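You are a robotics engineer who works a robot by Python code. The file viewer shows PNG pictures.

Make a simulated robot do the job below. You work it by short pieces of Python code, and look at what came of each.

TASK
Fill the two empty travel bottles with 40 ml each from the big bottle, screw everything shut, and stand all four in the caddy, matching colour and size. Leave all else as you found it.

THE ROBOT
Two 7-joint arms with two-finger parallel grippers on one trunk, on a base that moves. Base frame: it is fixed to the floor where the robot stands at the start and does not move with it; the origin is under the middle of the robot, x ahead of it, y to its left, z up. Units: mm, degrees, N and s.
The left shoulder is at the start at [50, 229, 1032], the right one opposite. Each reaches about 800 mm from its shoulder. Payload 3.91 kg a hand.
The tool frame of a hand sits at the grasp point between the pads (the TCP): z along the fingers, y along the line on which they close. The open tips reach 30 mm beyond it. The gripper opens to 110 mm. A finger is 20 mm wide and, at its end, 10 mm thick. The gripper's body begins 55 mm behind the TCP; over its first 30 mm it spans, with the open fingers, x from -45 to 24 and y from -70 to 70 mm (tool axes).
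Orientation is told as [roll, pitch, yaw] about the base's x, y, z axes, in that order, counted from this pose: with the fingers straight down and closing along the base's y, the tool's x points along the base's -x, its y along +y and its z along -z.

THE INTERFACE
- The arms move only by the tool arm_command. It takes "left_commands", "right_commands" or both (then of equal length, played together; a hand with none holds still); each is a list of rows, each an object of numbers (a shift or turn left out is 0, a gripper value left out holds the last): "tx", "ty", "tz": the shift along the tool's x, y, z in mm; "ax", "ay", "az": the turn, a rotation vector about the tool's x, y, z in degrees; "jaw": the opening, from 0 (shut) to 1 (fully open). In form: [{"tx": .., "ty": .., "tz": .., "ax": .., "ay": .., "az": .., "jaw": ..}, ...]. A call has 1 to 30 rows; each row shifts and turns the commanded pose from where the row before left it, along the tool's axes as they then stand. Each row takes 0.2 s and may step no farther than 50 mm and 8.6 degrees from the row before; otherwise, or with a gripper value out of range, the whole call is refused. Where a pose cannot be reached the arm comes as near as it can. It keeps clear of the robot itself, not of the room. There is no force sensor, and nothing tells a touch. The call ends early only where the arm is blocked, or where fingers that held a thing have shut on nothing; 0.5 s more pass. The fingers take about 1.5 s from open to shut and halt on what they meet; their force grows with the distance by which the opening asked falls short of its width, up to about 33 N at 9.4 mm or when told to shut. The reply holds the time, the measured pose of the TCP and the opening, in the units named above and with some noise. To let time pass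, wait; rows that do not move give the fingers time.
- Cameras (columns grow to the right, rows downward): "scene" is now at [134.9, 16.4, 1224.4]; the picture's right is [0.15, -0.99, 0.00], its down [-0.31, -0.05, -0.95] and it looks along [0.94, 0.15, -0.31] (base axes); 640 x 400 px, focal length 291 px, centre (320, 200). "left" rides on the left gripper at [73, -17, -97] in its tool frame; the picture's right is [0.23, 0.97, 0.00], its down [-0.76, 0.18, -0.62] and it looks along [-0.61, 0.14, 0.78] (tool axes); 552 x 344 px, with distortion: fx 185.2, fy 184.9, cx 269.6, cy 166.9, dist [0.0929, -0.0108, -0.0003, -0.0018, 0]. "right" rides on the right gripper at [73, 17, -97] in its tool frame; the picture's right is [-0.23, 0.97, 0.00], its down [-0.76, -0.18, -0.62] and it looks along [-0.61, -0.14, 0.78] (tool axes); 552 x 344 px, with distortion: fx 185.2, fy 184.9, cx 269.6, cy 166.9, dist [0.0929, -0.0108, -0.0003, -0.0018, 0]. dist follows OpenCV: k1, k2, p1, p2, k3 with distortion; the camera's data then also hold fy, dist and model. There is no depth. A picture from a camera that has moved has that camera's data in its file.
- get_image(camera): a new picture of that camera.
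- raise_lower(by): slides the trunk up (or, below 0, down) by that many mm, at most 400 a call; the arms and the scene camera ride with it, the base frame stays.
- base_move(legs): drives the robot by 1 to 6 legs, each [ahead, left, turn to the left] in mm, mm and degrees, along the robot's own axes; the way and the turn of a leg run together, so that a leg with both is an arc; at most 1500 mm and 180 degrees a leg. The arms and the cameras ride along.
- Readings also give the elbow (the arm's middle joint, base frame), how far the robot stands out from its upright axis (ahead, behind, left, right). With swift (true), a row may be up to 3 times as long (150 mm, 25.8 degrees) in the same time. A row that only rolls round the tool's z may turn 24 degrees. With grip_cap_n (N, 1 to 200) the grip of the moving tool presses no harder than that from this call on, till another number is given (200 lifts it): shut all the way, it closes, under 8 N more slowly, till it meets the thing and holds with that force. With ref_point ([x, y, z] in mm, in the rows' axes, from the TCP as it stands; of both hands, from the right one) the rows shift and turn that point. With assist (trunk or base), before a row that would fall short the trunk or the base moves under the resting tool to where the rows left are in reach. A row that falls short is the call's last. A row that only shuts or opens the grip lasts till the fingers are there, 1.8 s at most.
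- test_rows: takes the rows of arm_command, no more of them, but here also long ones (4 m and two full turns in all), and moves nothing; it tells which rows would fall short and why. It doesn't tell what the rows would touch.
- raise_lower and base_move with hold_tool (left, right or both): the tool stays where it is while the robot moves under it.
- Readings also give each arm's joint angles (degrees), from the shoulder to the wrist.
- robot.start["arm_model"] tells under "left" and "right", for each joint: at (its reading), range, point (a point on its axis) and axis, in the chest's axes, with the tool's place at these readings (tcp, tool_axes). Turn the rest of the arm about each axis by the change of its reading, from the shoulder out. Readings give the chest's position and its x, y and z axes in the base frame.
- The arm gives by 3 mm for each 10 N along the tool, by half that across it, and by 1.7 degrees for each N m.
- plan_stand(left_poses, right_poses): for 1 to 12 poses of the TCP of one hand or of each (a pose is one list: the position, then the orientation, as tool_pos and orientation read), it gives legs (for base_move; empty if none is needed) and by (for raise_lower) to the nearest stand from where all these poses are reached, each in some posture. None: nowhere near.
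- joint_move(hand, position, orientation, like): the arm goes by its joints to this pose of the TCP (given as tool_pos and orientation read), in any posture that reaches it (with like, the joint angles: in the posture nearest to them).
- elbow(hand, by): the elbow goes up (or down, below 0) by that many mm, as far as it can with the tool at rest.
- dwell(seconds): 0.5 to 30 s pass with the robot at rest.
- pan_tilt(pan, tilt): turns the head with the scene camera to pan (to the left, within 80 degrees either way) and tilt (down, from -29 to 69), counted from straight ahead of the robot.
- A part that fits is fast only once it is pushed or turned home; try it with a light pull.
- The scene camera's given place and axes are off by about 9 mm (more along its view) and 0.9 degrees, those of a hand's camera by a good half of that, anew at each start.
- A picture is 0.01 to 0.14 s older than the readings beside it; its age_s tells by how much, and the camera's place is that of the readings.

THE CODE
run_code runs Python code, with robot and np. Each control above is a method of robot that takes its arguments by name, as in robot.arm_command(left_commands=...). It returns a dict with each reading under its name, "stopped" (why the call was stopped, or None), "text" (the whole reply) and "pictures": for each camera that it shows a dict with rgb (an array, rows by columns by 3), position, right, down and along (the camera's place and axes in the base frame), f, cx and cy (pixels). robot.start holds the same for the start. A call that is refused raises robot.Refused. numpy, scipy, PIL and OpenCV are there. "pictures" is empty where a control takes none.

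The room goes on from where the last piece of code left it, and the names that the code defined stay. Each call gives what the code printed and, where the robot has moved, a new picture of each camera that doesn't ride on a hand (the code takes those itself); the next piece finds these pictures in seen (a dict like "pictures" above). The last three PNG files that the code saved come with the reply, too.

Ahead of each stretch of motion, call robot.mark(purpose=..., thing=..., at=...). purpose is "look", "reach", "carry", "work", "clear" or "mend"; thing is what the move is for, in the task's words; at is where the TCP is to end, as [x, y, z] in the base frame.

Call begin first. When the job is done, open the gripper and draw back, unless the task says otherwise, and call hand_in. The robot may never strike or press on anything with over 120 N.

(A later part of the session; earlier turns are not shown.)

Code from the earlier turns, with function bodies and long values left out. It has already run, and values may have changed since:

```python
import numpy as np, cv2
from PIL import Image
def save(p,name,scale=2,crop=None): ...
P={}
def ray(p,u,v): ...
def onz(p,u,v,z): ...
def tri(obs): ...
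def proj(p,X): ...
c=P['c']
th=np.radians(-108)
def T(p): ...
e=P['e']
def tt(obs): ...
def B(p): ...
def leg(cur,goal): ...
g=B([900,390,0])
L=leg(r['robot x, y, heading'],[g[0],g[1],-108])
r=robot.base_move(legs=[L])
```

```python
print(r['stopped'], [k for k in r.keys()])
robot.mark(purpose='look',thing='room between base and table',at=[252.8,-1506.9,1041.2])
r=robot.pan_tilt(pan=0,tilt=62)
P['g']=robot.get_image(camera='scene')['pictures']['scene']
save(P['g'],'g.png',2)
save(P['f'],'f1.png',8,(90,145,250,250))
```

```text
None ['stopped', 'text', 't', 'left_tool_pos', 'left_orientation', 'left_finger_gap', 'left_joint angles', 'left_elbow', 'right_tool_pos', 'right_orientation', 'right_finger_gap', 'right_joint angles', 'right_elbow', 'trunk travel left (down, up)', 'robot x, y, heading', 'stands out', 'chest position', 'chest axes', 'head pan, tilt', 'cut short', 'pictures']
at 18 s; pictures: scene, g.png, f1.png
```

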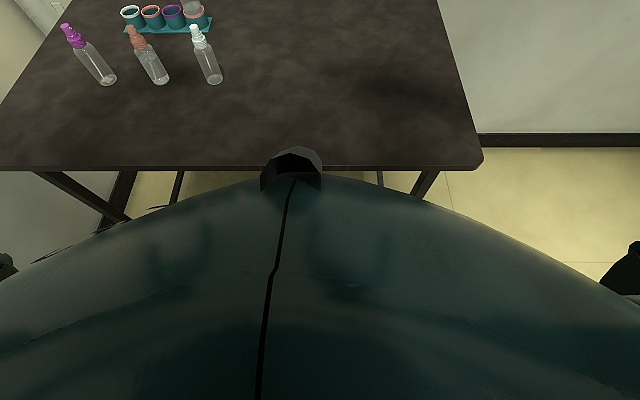

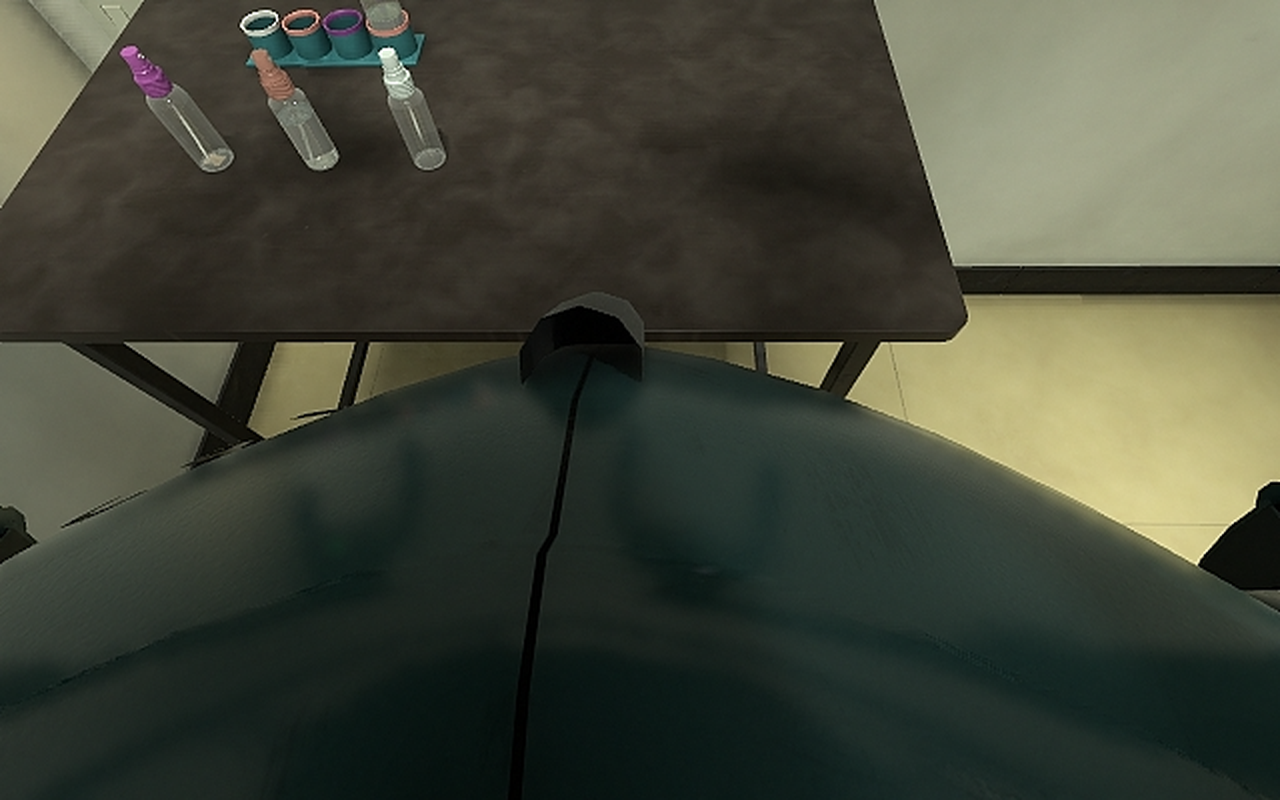

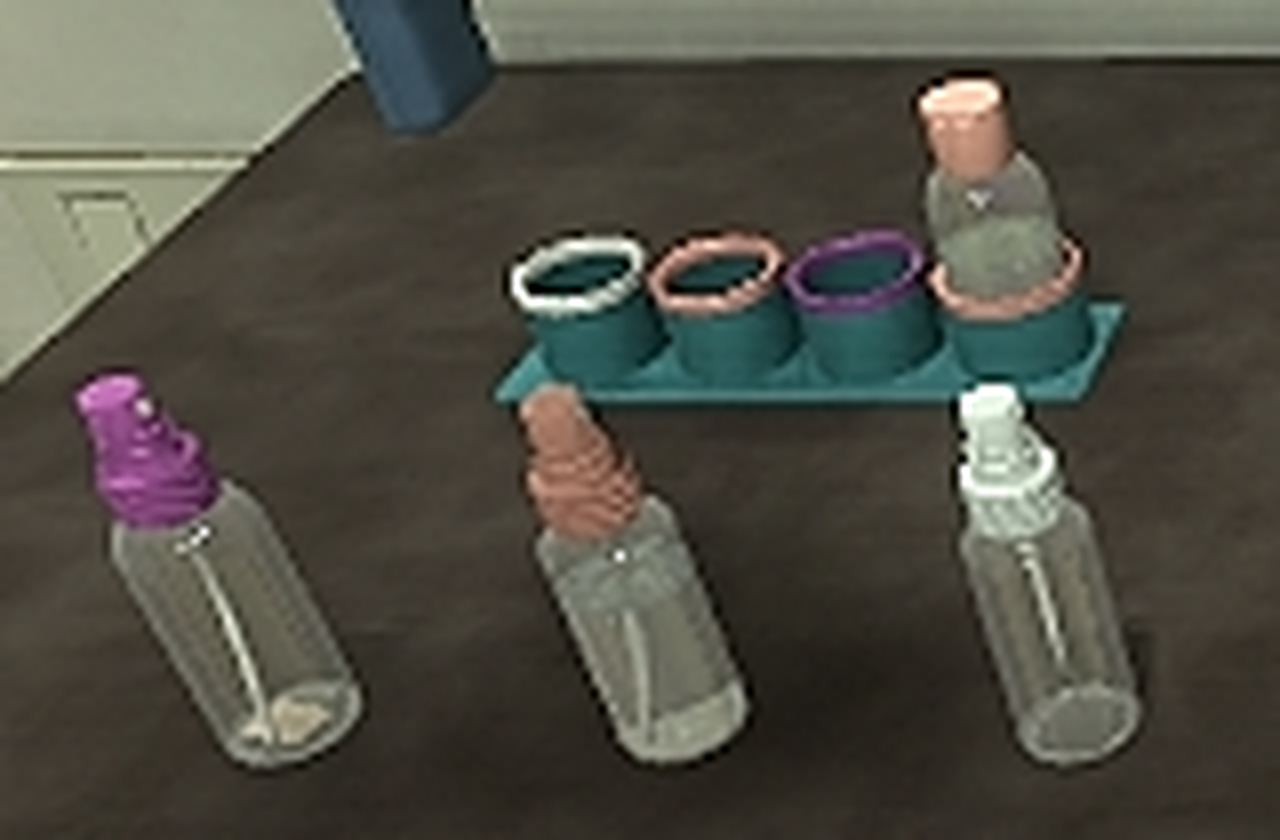

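```python
f=P['f'];fL=P['fL'];fR=P['fR'];gg=P['g']
print('robot',T(np.array([100.3,-978.8,0])),T(f['position']),T(gg['position']))
print('bit',tt([(f,304,386),(gg,299,146)]))
def F(u,v): return (f,90+u/8-0.5,145+v/8-0.5)
def H2(p,u,v): return (p,u/2-0.5,v/2-0.5)
print('white top',tt([F(990,397),H2(fL,407,284),H2(fR,903,261)]), tt([H2(fL,407,284),H2(fR,903,261)]))
print('peach top',tt([F(549,398),H2(fL,536,310),H2(fR,1066,232)]), tt([H2(fL,536,310),H2(fR,1066,232)]))
print('purple top',tt([F(108,390),H2(fL,653,335)]))
print('white ring',tt([F(579,274),H2(fL,577,396),H2(fR,1008,323)]), tt([H2(fL,577,396),H2(fR,1008,323)]))
print('peach ring',tt([F(717,273),H2(fL,545,390),H2(fR,959,329)]), tt([H2(fL,545,390),H2(fR,959,329)]))
print('purple ring',tt([F(858,271),H2(fL,512,384),H2(fR,914,335)]), tt([H2(fL,512,384),H2(fR,914,335)]))
print('caddy corner',tt([F(497,398),H2(fL,600,371),H2(fR,1020,290)]), tt([H2(fL,600,371),H2(fR,1020,290)]))
print('big top',tt([F(961,95),H2(fR,910,376)]))
for z in (740,750,760):
    print(z,[T(onz(*H2(f,u,v),z)) for u,v in [(0,652),(960,655),(985,640),(820,305)]])
    print(z,[T(onz(*H2(fL,u,v),z)) for u,v in [(620,0),(940,95)]],[T(onz(*H2(fR,u,v),z)) for u,v in [(360,121),(770,0)]])
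save(fL,'fL1.png',8,(190,100,350,210));save(fR,'fR1.png',8,(392,65,552,195))
```

```text
robot [899.9 397.9   0. ] [1026.7  402.  1193. ] [ 999.5  401.2 1153.4]
bit (array([1084.1,  411.5, 1046.8]), [1.1, 1.1])
white top (array([1465.8,  617.5,  880.8]), [7.8, 7.4, 3.5]) (array([1464.2,  621.4,  879.4]), [4.1, 4.1])
peach top (array([1463.3,  722.4,  882.3]), [9.1, 8.2, 4.4]) (array([1461.6,  727.3,  881.5]), [4.5, 4.5])
purple top (array([1465.3,  828.9,  879.2]), [9.3, 9.3])
white ring (array([1633.9,  819.4,  808.9]), [10.2, 9.1, 4.9]) (array([1633.9,  826.1,  806.3]), [5.0, 5.0])
peach ring (array([1636.2,  776.5,  806.9]), [10.0, 9.2, 4.1]) (array([1636.3,  782.7,  803.4]), [4.9, 4.9])
purple ring (array([1637.2,  732.4,  806.5]), [10.4, 9.6, 4.0]) (array([1637. ,  738.3,  802.7]), [5.0, 5.0])
caddy corner (array([1612.6,  846.8,  776.6]), [11.0, 10.2, 5.4]) (array([1613.2,  854.8,  773.1]), [5.8, 5.8])
big top (array([1612.4,  665.7,  889.8]), [3.3, 3.3])
740 [array([1285. ,  940.4,  740. ]), array([1299.5,  143.5,  740. ]), array([1313.6,  116.6,  740. ]), array([1940.3,  113.7,  740. ])]
740 [array([1255.1,  742.8,  740. ]), array([1252.5, 1030. ,  740. ])] [array([1272.3,  138.1,  740. ]), array([1266.7,  539.6,  740. ])]
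750 [array([1279.3,  928.5,  750. ]), array([1293.5,  149.2,  750. ]), array([1307.2,  122.9,  750. ]), array([1920.1,  120.1,  750. ])]
750 [array([1255.8,  741.3,  750. ]), array([1253.2, 1021.3,  750. ])] [array([1271.5,  142.5,  750. ]), array([1266. ,  535.2,  750. ])]
760 [array([1273.6,  916.7,  760. ]), array([1287.4,  154.9,  760. ]), array([1300.9,  129.2,  760. ]), array([1899.9,  126.4,  760. ])]
760 [array([1256.5,  739.9,  760. ]), array([1254. , 1012.7,  760. ])] [array([1270.7,  146.8,  760. ]), array([1265.3,  530.9,  760. ])]
at 18 s; pictures: fL1.png, fR1.png
```

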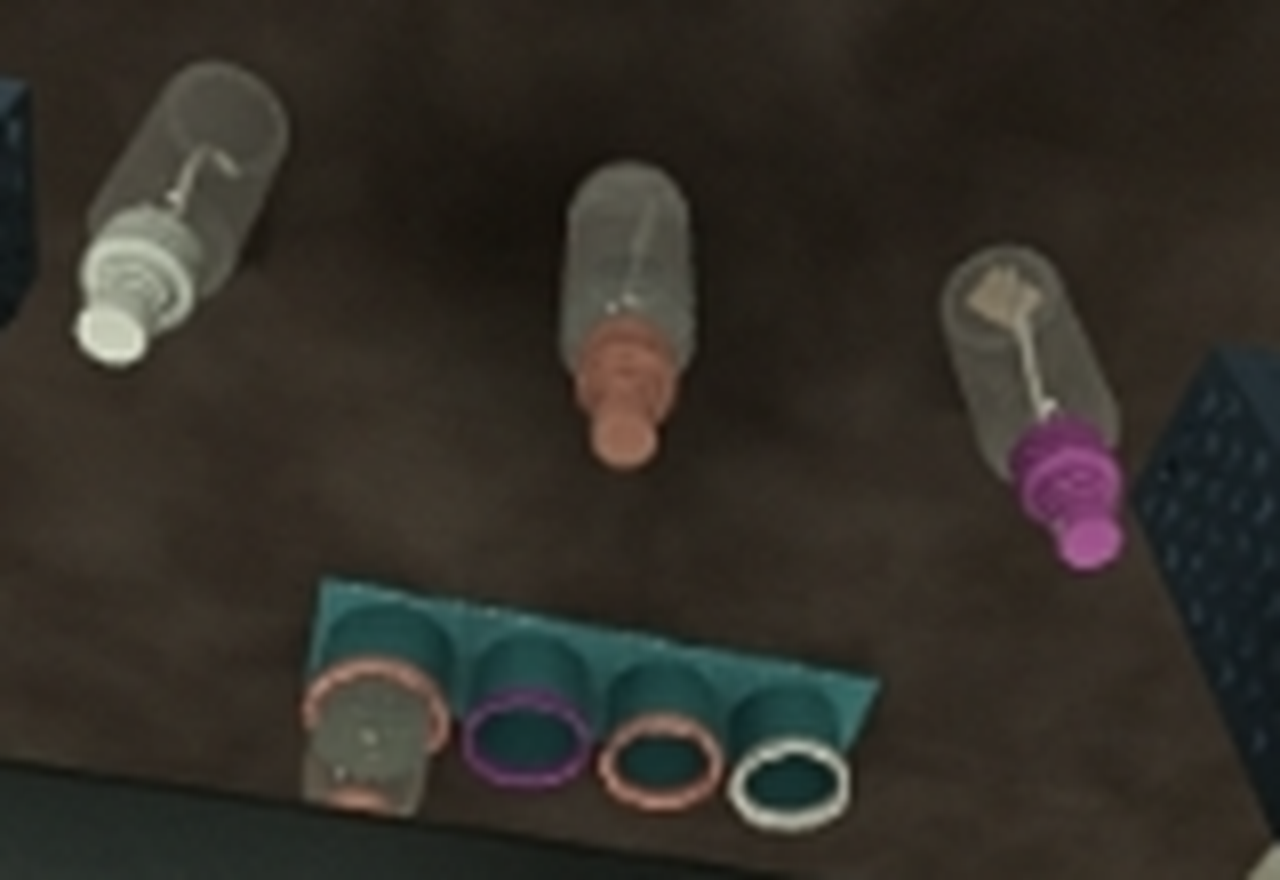

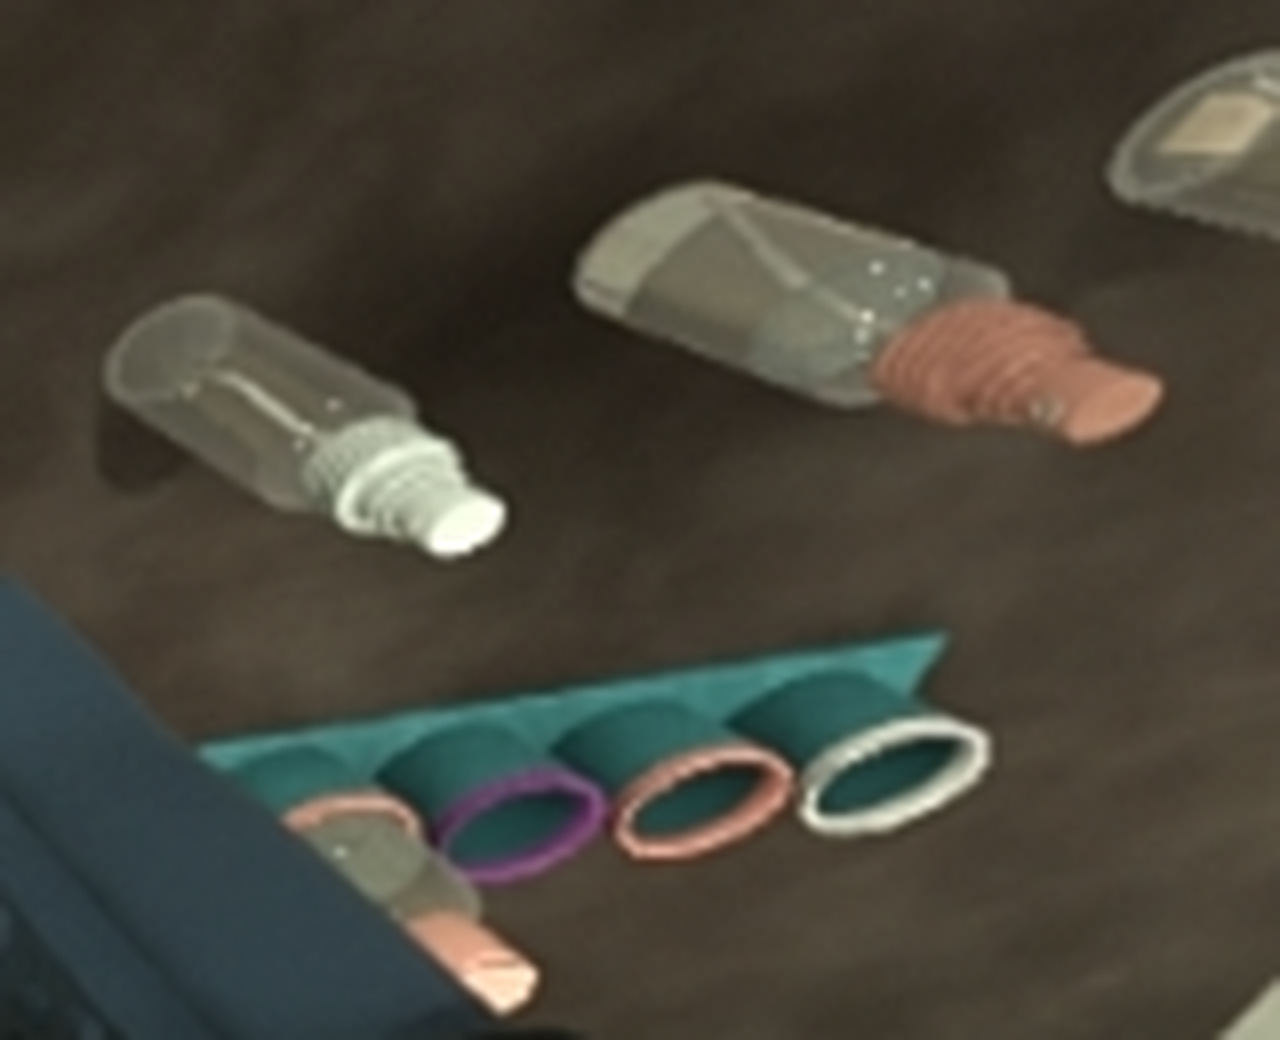

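```python
from scipy.spatial.transform import Rotation as Rot
from scipy.optimize import least_squares
AM=robot.start['arm_model']
def Rz(d): return Rot.from_euler('z',d,degrees=True).as_matrix()
def RV(v): return Rot.from_rotvec(np.array(v,float),degrees=True).as_matrix()
def rv(R): return Rot.from_matrix(R).as_rotvec(degrees=True)
R0=np.diag([-1.,1,-1])
def o2R(o): return Rot.from_euler('xyz',o,degrees=True).as_matrix()@R0
def R2o(R): return Rot.from_matrix(R@R0.T).as_euler('xyz',degrees=True)
def fk(h,q):
    m=AM[h];R=np.eye(3);t=np.zeros(3);pts=[]
    for i in range(7):
        p=np.array(m['point'][i]);a=np.array(m['axis'][i]);a=a/np.linalg.norm(a)
        pts.append(R@p+t)
        Ri=RV(a*(q[i]-m['at'][i]));t=R@(p-Ri@p)+t;R=R@Ri
    return R@np.array(m['tcp'])+t,R@np.array(m['tool_axes']).T,np.array(pts)
def ik(h,p,R,q0,w=0.02,free7=False):
    lo,hi=np.array(AM[h]['range']).T.copy()
    if free7: lo[6]=-720;hi[6]=720
    q0=np.clip(q0,lo+.01,hi-.01)
    def f(q):
        a,b,_=fk(h,q);return np.r_[a-p,3*rv(b@R.T),w*(q-q0)]
    s=least_squares(f,q0,bounds=(lo,hi));return s.x,np.linalg.norm(s.fun[:6])
def down(yaw): return Rz(yaw)@R0
def side(psi,pitch):
    s,c_=np.sin(np.radians(pitch)),np.cos(np.radians(pitch))
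    z=np.array([c_,0,-s]);x=np.array([s,0,c_]);return Rz(psi)@np.stack([x,np.cross(z,x),z],1)
C=np.array([1030,620,1032.])
qL=np.array(AM['left']['at']);qR=np.array(AM['right']['at'])
for p in [(1636,686,900),(1636,686,950),(1560,540,900),(1463,619,875),(1463,619,975),(1463,831,875),(1636,823,875),(1636,735,930)]:
    q,e_=ik('left',np.array(p)-C,down(0),qL,free7=True);print('L',p,q,round(e_,1),fk('left',q)[2][3]+C)
for psi in (30,60,90):
  for p in [(1560,540,825),(1463,619,815),(1463,831,815)]:
    q,e_=ik('right',np.array(p)-C,side(psi,15),np.array([40,40,-40,90,0,-30,0.]),free7=True);print('R',psi,p,q,round(e_,1),fk('right',q)[2][3]+C)
    q,e_=ik('right',np.array(p)-C,side(psi,15),qR,free7=True);print('   ',q,round(e_,1),fk('right',q)[2][3]+C)
```

```text
L (1636, 686, 900) [  95.     4.9  -87.4   43.   -88.9   95.7 -141.7] 0.0 [1389.3  855.2 1059.8]
L (1636, 686, 950) [  99.7    2.7  -86.3   38.3  -87.2  100.2 -143.9] 0.0 [1385.9  843.9 1085.9]
L (1560, 540, 900) [  95.5   -9.1  -87.    47.9  -87.4   95.2 -122.8] 0.0 [1381.4  780.3 1061.9]
L (1463, 619, 875) [  91.6   14.7  -86.    93.3  -88.2   94.3 -101.3] 0.0 [1384.7  908.4 1042. ]
L (1463, 619, 975) [ 102.9   13.2  -82.    88.2  -77.6  101.1 -103. ] 0.0 [1377.9  900.7 1103.1]
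L (1463, 831, 875) [  91.3   50.8  -85.5  109.5  -87.4   94.9 -121.1] 0.0 [1291.4 1076.5 1038.5]
L (1636, 823, 875) [  92.2   24.8  -87.4   55.9  -90.3   94.  -148.8] 0.0 [1369.6  960.7 1044. ]
L (1636, 735, 930) [  97.5   11.9  -86.4   47.6  -88.    98.8 -143.9] 0.0 [1384.6  893.3 1073.5]
R 30 (1560, 540, 825) [ 66.5  46.9 -93.2 114.8 -13.6 -39.8 -90.2] 0.0 [1287.   178.1  940.9]
    [  6.7 -18.3   1.2 114.8  25.2 -59.  139.4] 0.0 [1134.   487.7  741.8]
R 30 (1463, 619, 815) [ 58.   35.4 -94.9 126.3 -19.6 -63.2 -94.5] 0.0 [1303.1  227.7  890.5]
    [-15.1 -23.  -18.1 126.3  10.6 -49.5 143.3] 0.0 [1024.5  517.8  753.9]
R 30 (1463, 831, 815) [  67.5   -6.9 -102.5   93.6   -9.6  -73.2  -86.5] 0.0 [1360.6  447.7  911.3]
    [ 36.2  -7.5 -75.2  93.6 -27.2 -62.8 240.6] 0.1 [1264.1  450.8  789.1]
R 60 (1560, 540, 825) [ 57.4  49.9 -76.1 100.9 -60.8  12.5 -53.7] 0.0 [1263.   166.2  920.4]
    [ 65.   50.7 -86.2 100.9 141.   -8.6 108.3] 0.0 [1272.4  163.7  943.7]
R 60 (1463, 619, 815) [  75.1   45.  -107.4  119.2  -30.9  -19.3  -77.3] 0.0 [1303.4  185.4  966.2]
    [  4.8   7.6 -18.8 119.2  52.9 -57.8 143. ] 0.0 [1124.8  356.3  726.6]
R 60 (1463, 831, 815) [  80.3    3.3 -111.3   96.   -15.3  -35.4  -75.9] 0.0 [1384.9  391.9  972.5]
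    [ 10.6 -19.2 -37.2  96.   22.7 -46.9 150.4] 0.0 [1149.   504.1  751. ]
R 90 (1560, 540, 825) [ 55.7  38.  -62.8  75.6 -42.7  58.7 -83.6] 0.0 [1296.   214.1  895.9]
    [ 59.3  39.2 -69.   75.6 142.7 -56.8  93.6] 0.0 [1300.2  209.3  909.5]
R 90 (1463, 619, 815) [ 51.1  41.2 -69.9 100.6 -51.9  37.2 -72.6] 0.0 [1275.6  201.1  883.1]
    [ 57.2  42.5 -77.9 100.6 136.5 -33.7 101.8] 0.0 [1285.5  196.1  904.3]
R 90 (1463, 831, 815) [ 65.1   8.1 -88.3  80.8 -55.4  18.6 -61.7] 0.0 [1361.1  367.1  902. ]
    [ 64.7   8.1 -87.8  80.8 123.7 -19.  118.8] 0.0 [1360.4  367.2  900.4]
at 18 s; pictures: none, as the robot has not moved
```

```python
import time, pickle
from scipy.spatial.transform import Slerp
RT=Rz(108)   # base -> T
def meas(r,h): return RT@np.array(r[h+'_tool_pos']),RT@o2R(r[h+'_orientation'])
CMD={h:meas(r,h) for h in ('left','right')}
LAST=[r]
def ease(n,a=0.3):
    t=np.linspace(0,1,2001);v=np.minimum(1,np.minimum(t,1-t)/a);v=0.5-0.5*np.cos(np.pi*v);v=v+0.08
    s=np.cumsum(v);s=(s-s[0])/(s[-1]-s[0]);return np.interp(np.arange(1,n+1)/n,t,s)
def path(h,wps,v=160,w=28,blend=25,n=None,start=None):
    """poses (p,R) every 0.2 s through way points with rounded corners; v mm/s, w deg/s (mean)"""
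    p0,R_=start or CMD[h];ps=[np.array(p0,float)];Rs=[R_]
    for p,R in wps: ps.append(np.array(p,float));Rs.append(Rs[-1] if R is None else R)
    d=[max(np.linalg.norm(ps[i+1]-ps[i]),np.linalg.norm(rv(Rs[i].T@Rs[i+1]))*v/w,1e-3) for i in range(len(ps)-1)]
    s=np.r_[0,np.cumsum(d)];sl=Slerp(s,Rot.from_matrix(np.array(Rs)));ps=np.array(ps)
    lin=lambda u:np.array([np.interp(u,s,ps[:,k]) for k in range(3)])
    def at(u):
        for i in range(1,len(s)-1):
            b=min(blend,d[i-1]/2,d[i]/2)
            if abs(u-s[i])<b:
                t=(u-s[i]+b)/(2*b);return (1-t)**2*lin(s[i]-b)+2*t*(1-t)*ps[i]+t*t*lin(s[i]+b)
        return lin(u)
    n=n or max(2,int(np.ceil(s[-1]/v/0.2)))
    return [(at(u),sl(min(u,s[-1])).as_matrix()) for u in ease(n)*s[-1]]
def rows_of(h,poses,jaw=None,start=None):
    p,R=start or CMD[h];out=[]
    for i,(q,Q) in enumerate(poses):
        t=R.T@(q-p);a=rv(R.T@Q);a[np.abs(a)<1e-6]=0;t[np.abs(t)<1e-6]=0
        row=dict(zip(('tx','ty','tz','ax','ay','az'),map(float,np.r_[t,a])))
        j=jaw.get(i) if isinstance(jaw,dict) else (jaw if i==0 else None)
        if j is not None: row['jaw']=float(j)/110
        out.append(row);p,R=q,Q
    return out
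def build(L,R,jl,jr):
    n=max(len(L or []),len(R or []));kw={};full={}
    for h,ps,j in (('left',L,jl),('right',R,jr)):
        if ps is None and j is None: continue
        ps=list(ps or [CMD[h]]);ps+= [ps[-1]]*(n-len(ps));full[h]=ps;kw[h+'_commands']=rows_of(h,ps,j)
    return kw,full
def test(L=None,R=None,jl=None,jr=None):
    kw,_=build(L,R,jl,jr);print(robot.test_rows(**kw)['text'])
def status(r,hs=('left','right')):
    for h in hs:
        p,R=meas(r,h);print(h,'pos',p,'err',p-CMD[h][0],'rot err',rv(R@CMD[h][1].T),'gap',r[h+'_finger_gap'],'q',r[h+'_joint angles'],'elbow',RT@np.array(r[h+'_elbow']))
LOG=[]
def run(L=None,R=None,jl=None,jr=None,quiet=False,**k):
    kw,full=build(L,R,jl,jr);n=len(next(iter(kw.values())))
    for i in range(0,n,30):
        r=robot.arm_command(**{a:b[i:i+30] for a,b in kw.items()},**k)
        for h in full: CMD[h]=full[h][min(i+29,n-1)]
        LAST[0]=r;LOG.append(({a:b for a,b in r.items() if a!='pictures'},dict(CMD)))
        extra={a:b for a,b in r.items() if a not in robot.start}
        if r['stopped'] or extra: print('NOTE',r['stopped'],extra)
        if r['stopped']: status(r);raise RuntimeError('stopped')
    if not quiet: print('t',r['t']);status(r,list(full))
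    return r
PICS={}
def snap(cam,name=None,n=4):
    ps=[robot.get_image(camera=cam)['pictures'][cam] for _ in range(n)]
    p=dict(ps[-1]);p['rgbf']=np.mean([q['rgb'].astype(np.float32) for q in ps],0);p['rgb']=p['rgbf'].round().astype(np.uint8)
    for k in ('position','right','down','along'): p[k]=RT@np.array(p[k])
    p['cam']=cam;p['cmd']=dict(CMD);p['meas']={h:meas(LAST[0],h) for h in CMD};p['gap']={h:LAST[0][h+'_finger_gap'] for h in CMD}
    if name: PICS[name]=p
    return p
Rgoal=(np.array([1400,270,960.]),side(90,10))
pr=path('right',[Rgoal]);print(len(pr))
test(R=pr)
C0=RT@np.array(r['chest position']);q=qR.copy()
for p,R in pr[::3]+[pr[-1]]:
    q,e_=ik('right',p-C0,R,q);print(q,round(e_,1),fk('right',q)[2][3]+C0)
a=robot.get_image(camera='left')['pictures']['left'];b=robot.get_image(camera='left')['pictures']['left']
print(np.std(a['rgb'].astype(float)-b['rgb']),a['position'],b['position'])
```

```text
21
every row is in reach
[ 113.7   22.5  -73.7   87.5  113.4 -114.6   72.8] 0.0 [1215.7   68.5 1156.4]
[ 110.8   24.7  -73.3   86.   116.3 -112.1   76.7] 0.0 [1217.7   57.2 1141.4]
[ 103.8   30.4  -72.3   83.9  122.7 -104.9   84.8] 0.0 [1216.7   29.1 1105. ]
[ 95.4  37.  -71.   83.4 129.5 -95.   92.1] 0.0 [1206.3   -1.9 1064. ]
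[ 86.1  43.6 -69.5  84.6 136.7 -83.   97.9] 0.0 [1186.5  -30.6 1024.1]
[ 76.1  49.4 -67.8  87.1 144.7 -69.2 101.9] 0.0 [1160.4  -53.7  988.7]
[ 69.5  52.3 -66.5  89.3 150.4 -60.  103.3] 0.0 [1142.9  -64.6  969.1]
[ 68.4  52.7 -66.2  89.6 151.3 -58.5 103.5] 0.0 [1140.1  -66.   966. ]
3.9853370246735595 [  256.1 -1433.   1138.6] [  256.1 -1433.   1138.6]
at 18 s; pictures: scene
```

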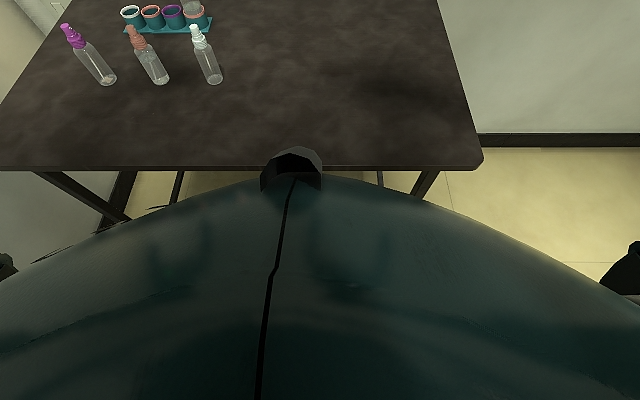

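```python
snap('left','L0',8);snap('right','R0',8);snap('scene','S00',4)
r=robot.pan_tilt(pan=0,tilt=38);LAST[0]=r
snap('scene','S0',8)
def mark(purpose,thing,p): robot.mark(purpose=purpose,thing=thing,at=[float(x) for x in RT.T@np.array(p,float)])
mark('reach','big bottle',Rgoal[0])
r=run(R=pr,jr={8:80})
for cam,nm in (('right','R1'),('scene','S1')): save(snap(cam,nm,8),nm+'.png',2)
```

```text
NOTE None {"right joints allow a turn about the tool's z of": [70.0, -300.0]}
t 23.4
right pos [1400.4  270.3  959.6] err [ 0.4  0.3 -0.4] rot err [-0.2  0.   0.2] gap 80.0 q [63.4, 53.4, -59.2, 90.8, 147.2, -59.8, 106.6] elbow [1143.5  -62.8  950.7]
at 23 s; pictures: scene, R1.png, S1.png
```

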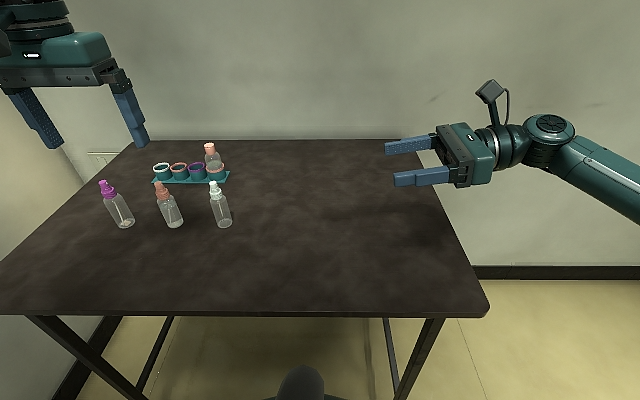

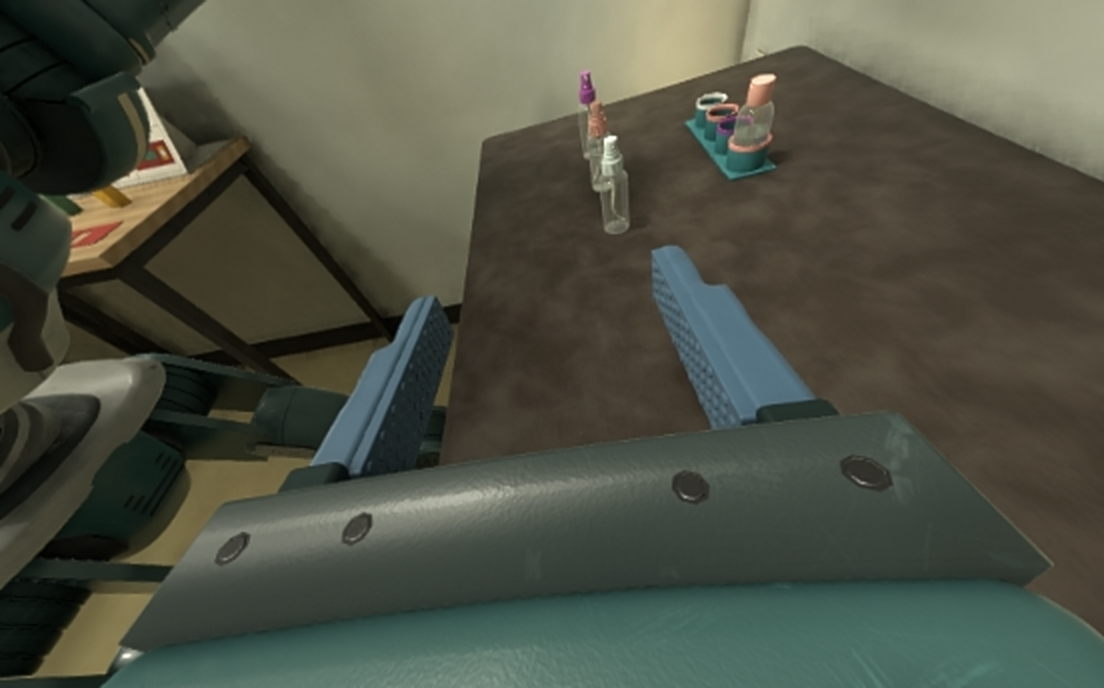

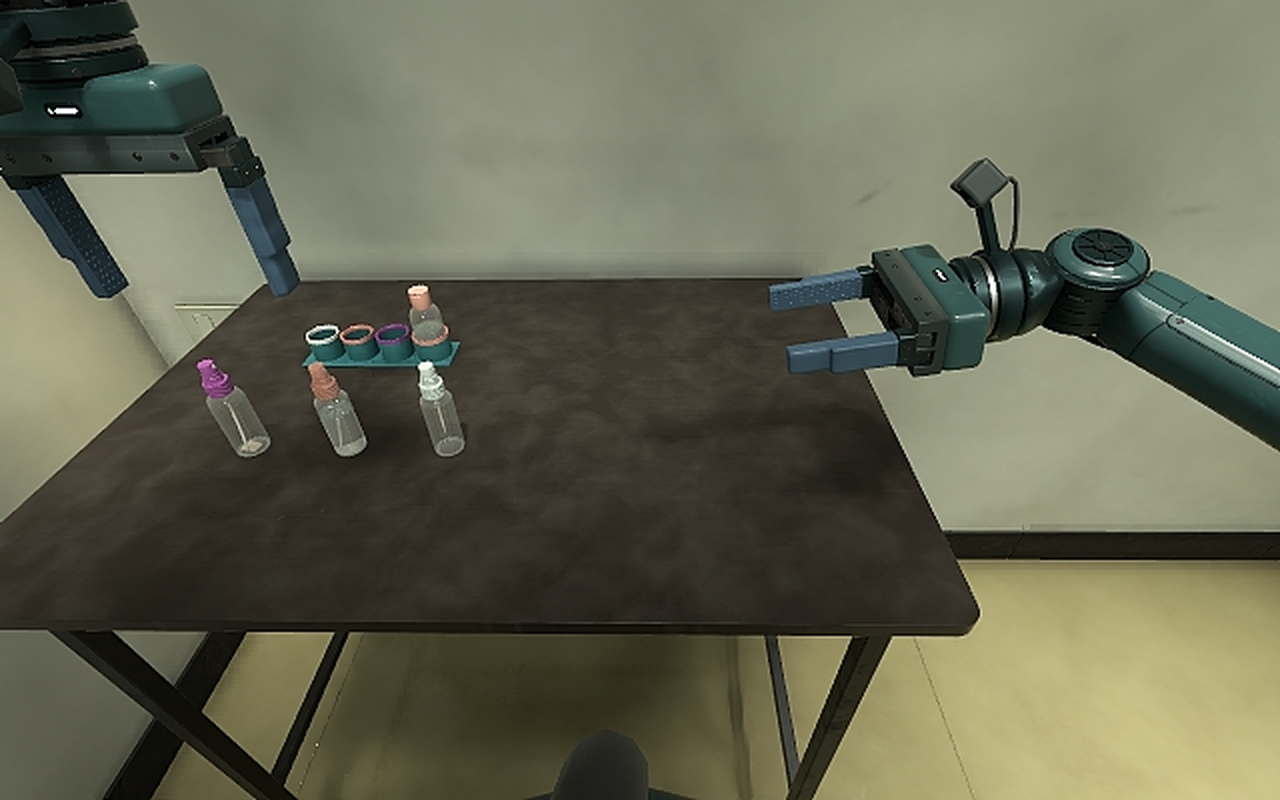

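```python
def draw(p,lines,name,scale=2,crop=None,gain=1.0,txt=[]):
    im=np.clip(p.get('rgbf',p['rgb'])*gain,0,255).astype(np.uint8)
    x0,y0,x1,y1=crop or (0,0,im.shape[1],im.shape[0])
    im=np.array(Image.fromarray(im).crop((x0,y0,x1,y1)).resize((int((x1-x0)*scale),int((y1-y0)*scale)),Image.BICUBIC))
    for X,col in lines:
        uv=(proj(p,X)+0.5-[x0,y0])*scale-0.5
        if len(uv)==1: cv2.drawMarker(im,tuple(int(a) for a in uv[0].round()),col,cv2.MARKER_CROSS,9,1)
        else: cv2.polylines(im,[(uv*16).round().astype(np.int32)],False,col,1,cv2.LINE_AA,4)
    Image.fromarray(im).save(name);return im
ls=[]
for dx,col in ((100,(255,0,0)),(150,(0,255,0)),(200,(0,255,255)),(250,(255,255,0))):
    ls.append((np.array([[900+dx,398,z] for z in np.linspace(300,1050,20)]),col))
    ls.append((np.array([[900+dx,y,760] for y in np.linspace(250,550,20)]),col))
ls.append((np.array([[900+a,398+b,100] for a,b in [(-295,280),(0,280),(295,280),(295,0),(295,-280),(0,-280),(-295,-280)]]),(255,0,255)))
draw(PICS['R1'],ls,'o.png',3,(0,0,300,344),1.5)
for nm in ('L0','R0','R1'):
    p=PICS[nm];h=p['cam']
    for k in ('cmd','meas'):
        t,R=p[k][h];print(nm,k,R.T@(p['position']-t),(R.T@p['along'])*100,(R.T@p['right'])*100)
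```

```text
L0 cmd [ 72.3 -17.9 -97.4] [-60.6  14.1  78.3] [22.9 97.4  0.1]
L0 meas [ 72.3 -17.9 -97.4] [-60.6  14.1  78.3] [22.9 97.4  0.1]
R0 cmd [ 73.   18.4 -98.6] [-60.7 -14.3  78.2] [-22.8  97.4   0. ]
R0 meas [ 73.   18.4 -98.6] [-60.7 -14.3  78.2] [-22.8  97.4   0. ]
R1 cmd [ 74.   18.8 -97.8] [-60.8 -14.3  78.1] [-22.7  97.4   0.1]
R1 meas [ 74.   18.  -98.5] [-60.6 -14.   78.4] [-22.7  97.4  -0.2]
at 23 s; pictures: o.png
```

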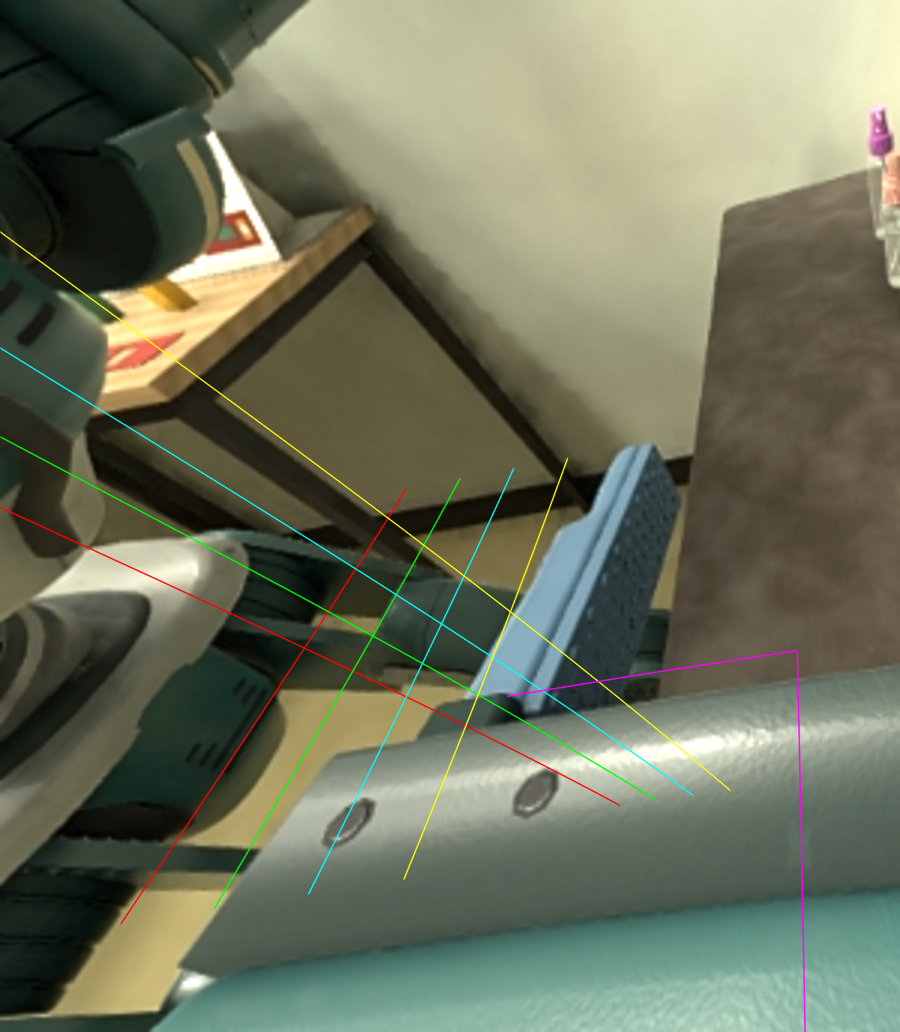

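```python
g=B([1045,600,0])
Lg=leg(r['robot x, y, heading'],[g[0],g[1],r['robot x, y, heading'][2]]);print(Lg)
mark('reach','big bottle',[1500,908,1041])
r=robot.base_move(legs=[Lg]);print(r['text']);LAST[0]=r
CMD={h:meas(r,h) for h in ('left','right')}
status(r);print(RT@np.array(r['chest position']))
for cam,nm in (('right','R2'),('scene','S2'),('left','L2')): save(snap(cam,nm,8),nm+'.png',2)
```

```text
[148.8900002316634, 199.04023208605963, 0.0]
t: 25.9
left_tool_pos: [406.5, -1708.6, 1041.3]
left_orientation: [0.0, 0.0, -106.6]
left_finger_gap: 109.8
left_joint angles: [107.9, 51.6, -78.7, 88.8, -78.3, 115.3, -139.0]
left_elbow: [624.7, -1548.6, 1101.0]
right_tool_pos: [-23.1, -1617.1, 959.9]
right_orientation: [0.3, 79.9, 162.5]
right_finger_gap: 80.0
right_joint angles: [63.5, 53.4, -59.2, 90.8, 147.3, -59.8, 106.5]
right_elbow: [-260.8, -1269.1, 953.4]
trunk travel left (down, up): [-252.0, 251.0]
robot x, y, heading: [253.2, -1179.3, -106.9]
stands out: [553.0, 295.0, 526.0, 539.0]
chest position: [253.8, -1179.4, 1032.0]
chest axes: [[-0.2867, -0.958, 0.0002], [0.958, -0.2867, 0.0002], [-0.0001, 0.0002, 1.0]]
head pan, tilt: [0.0, 38.0]
left pos [1499.4  914.6 1041.3] err [0. 0. 0.] rot err [0. 0. 0.] gap 109.8 q [107.9, 51.6, -78.7, 88.8, -78.3, 115.3, -139.0] elbow [1279.8 1072.7 1101. ]
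right pos [1545.1  477.7  959.9] err [0. 0. 0.] rot err [0. 0. 0.] gap 80.0 q [63.5, 53.4, -59.2, 90.8, 147.3, -59.8, 106.5] elbow [1287.6  144.1  953.4]
[1043.2  605.8 1032. ]
at 26 s; pictures: scene, R2.png, S2.png, L2.png
```

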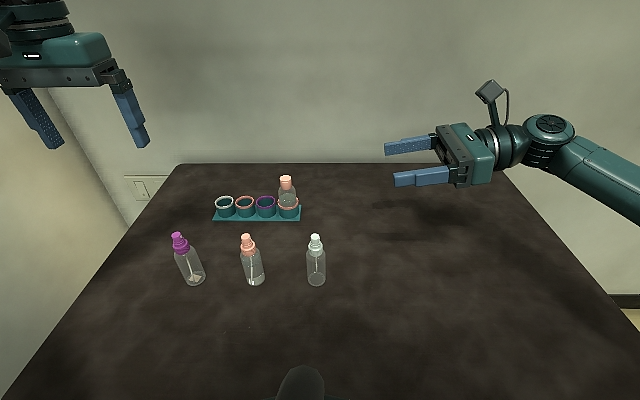

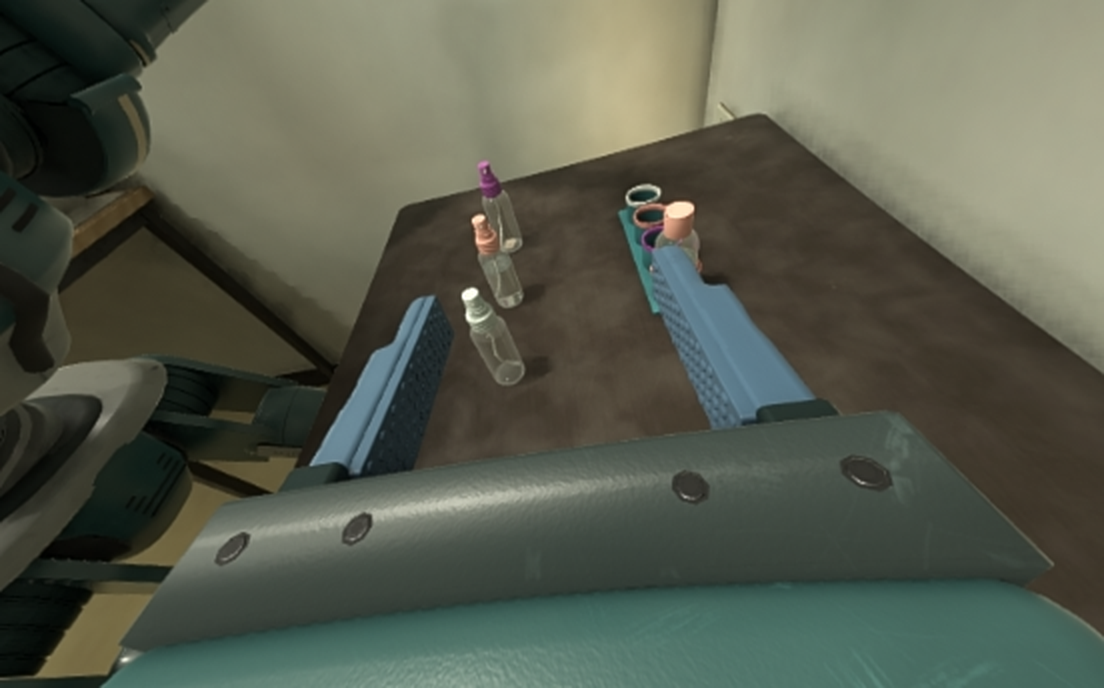

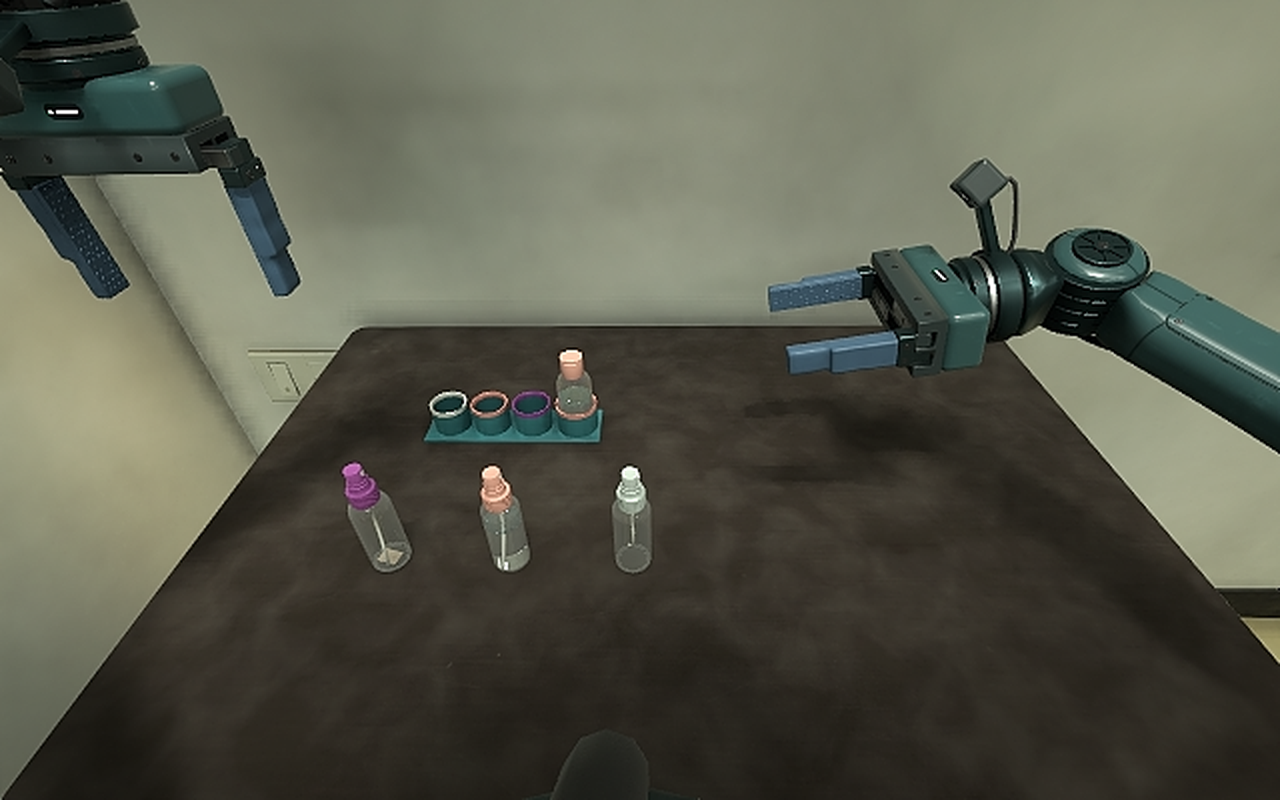

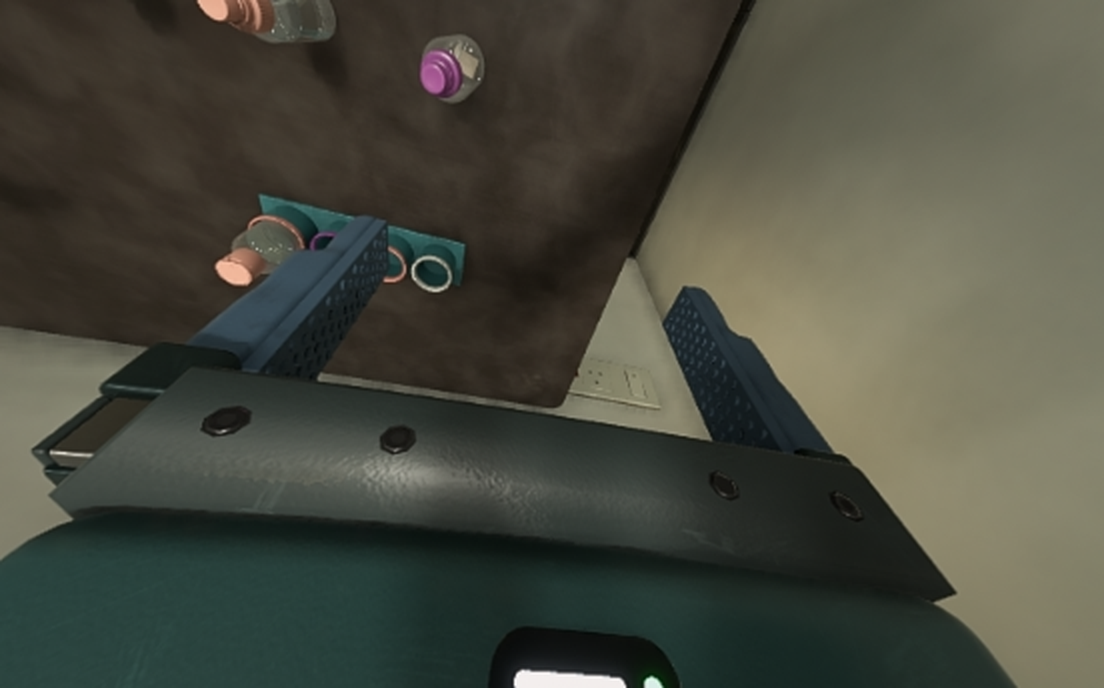

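```python
def zoom(nm,crop,scale,name,gain=1.3): return draw(PICS[nm] if isinstance(nm,str) else nm,[],name,scale,crop,gain)
zoom('S2',(165,168,335,292),8,'z1.png',1.1)
zoom('R2',(220,72,360,200),8,'z2.png',1.1)
zoom('L2',(90,0,250,152),8,'z3.png')
```

```text
at 26 s; pictures: z1.png, z2.png, z3.png
```

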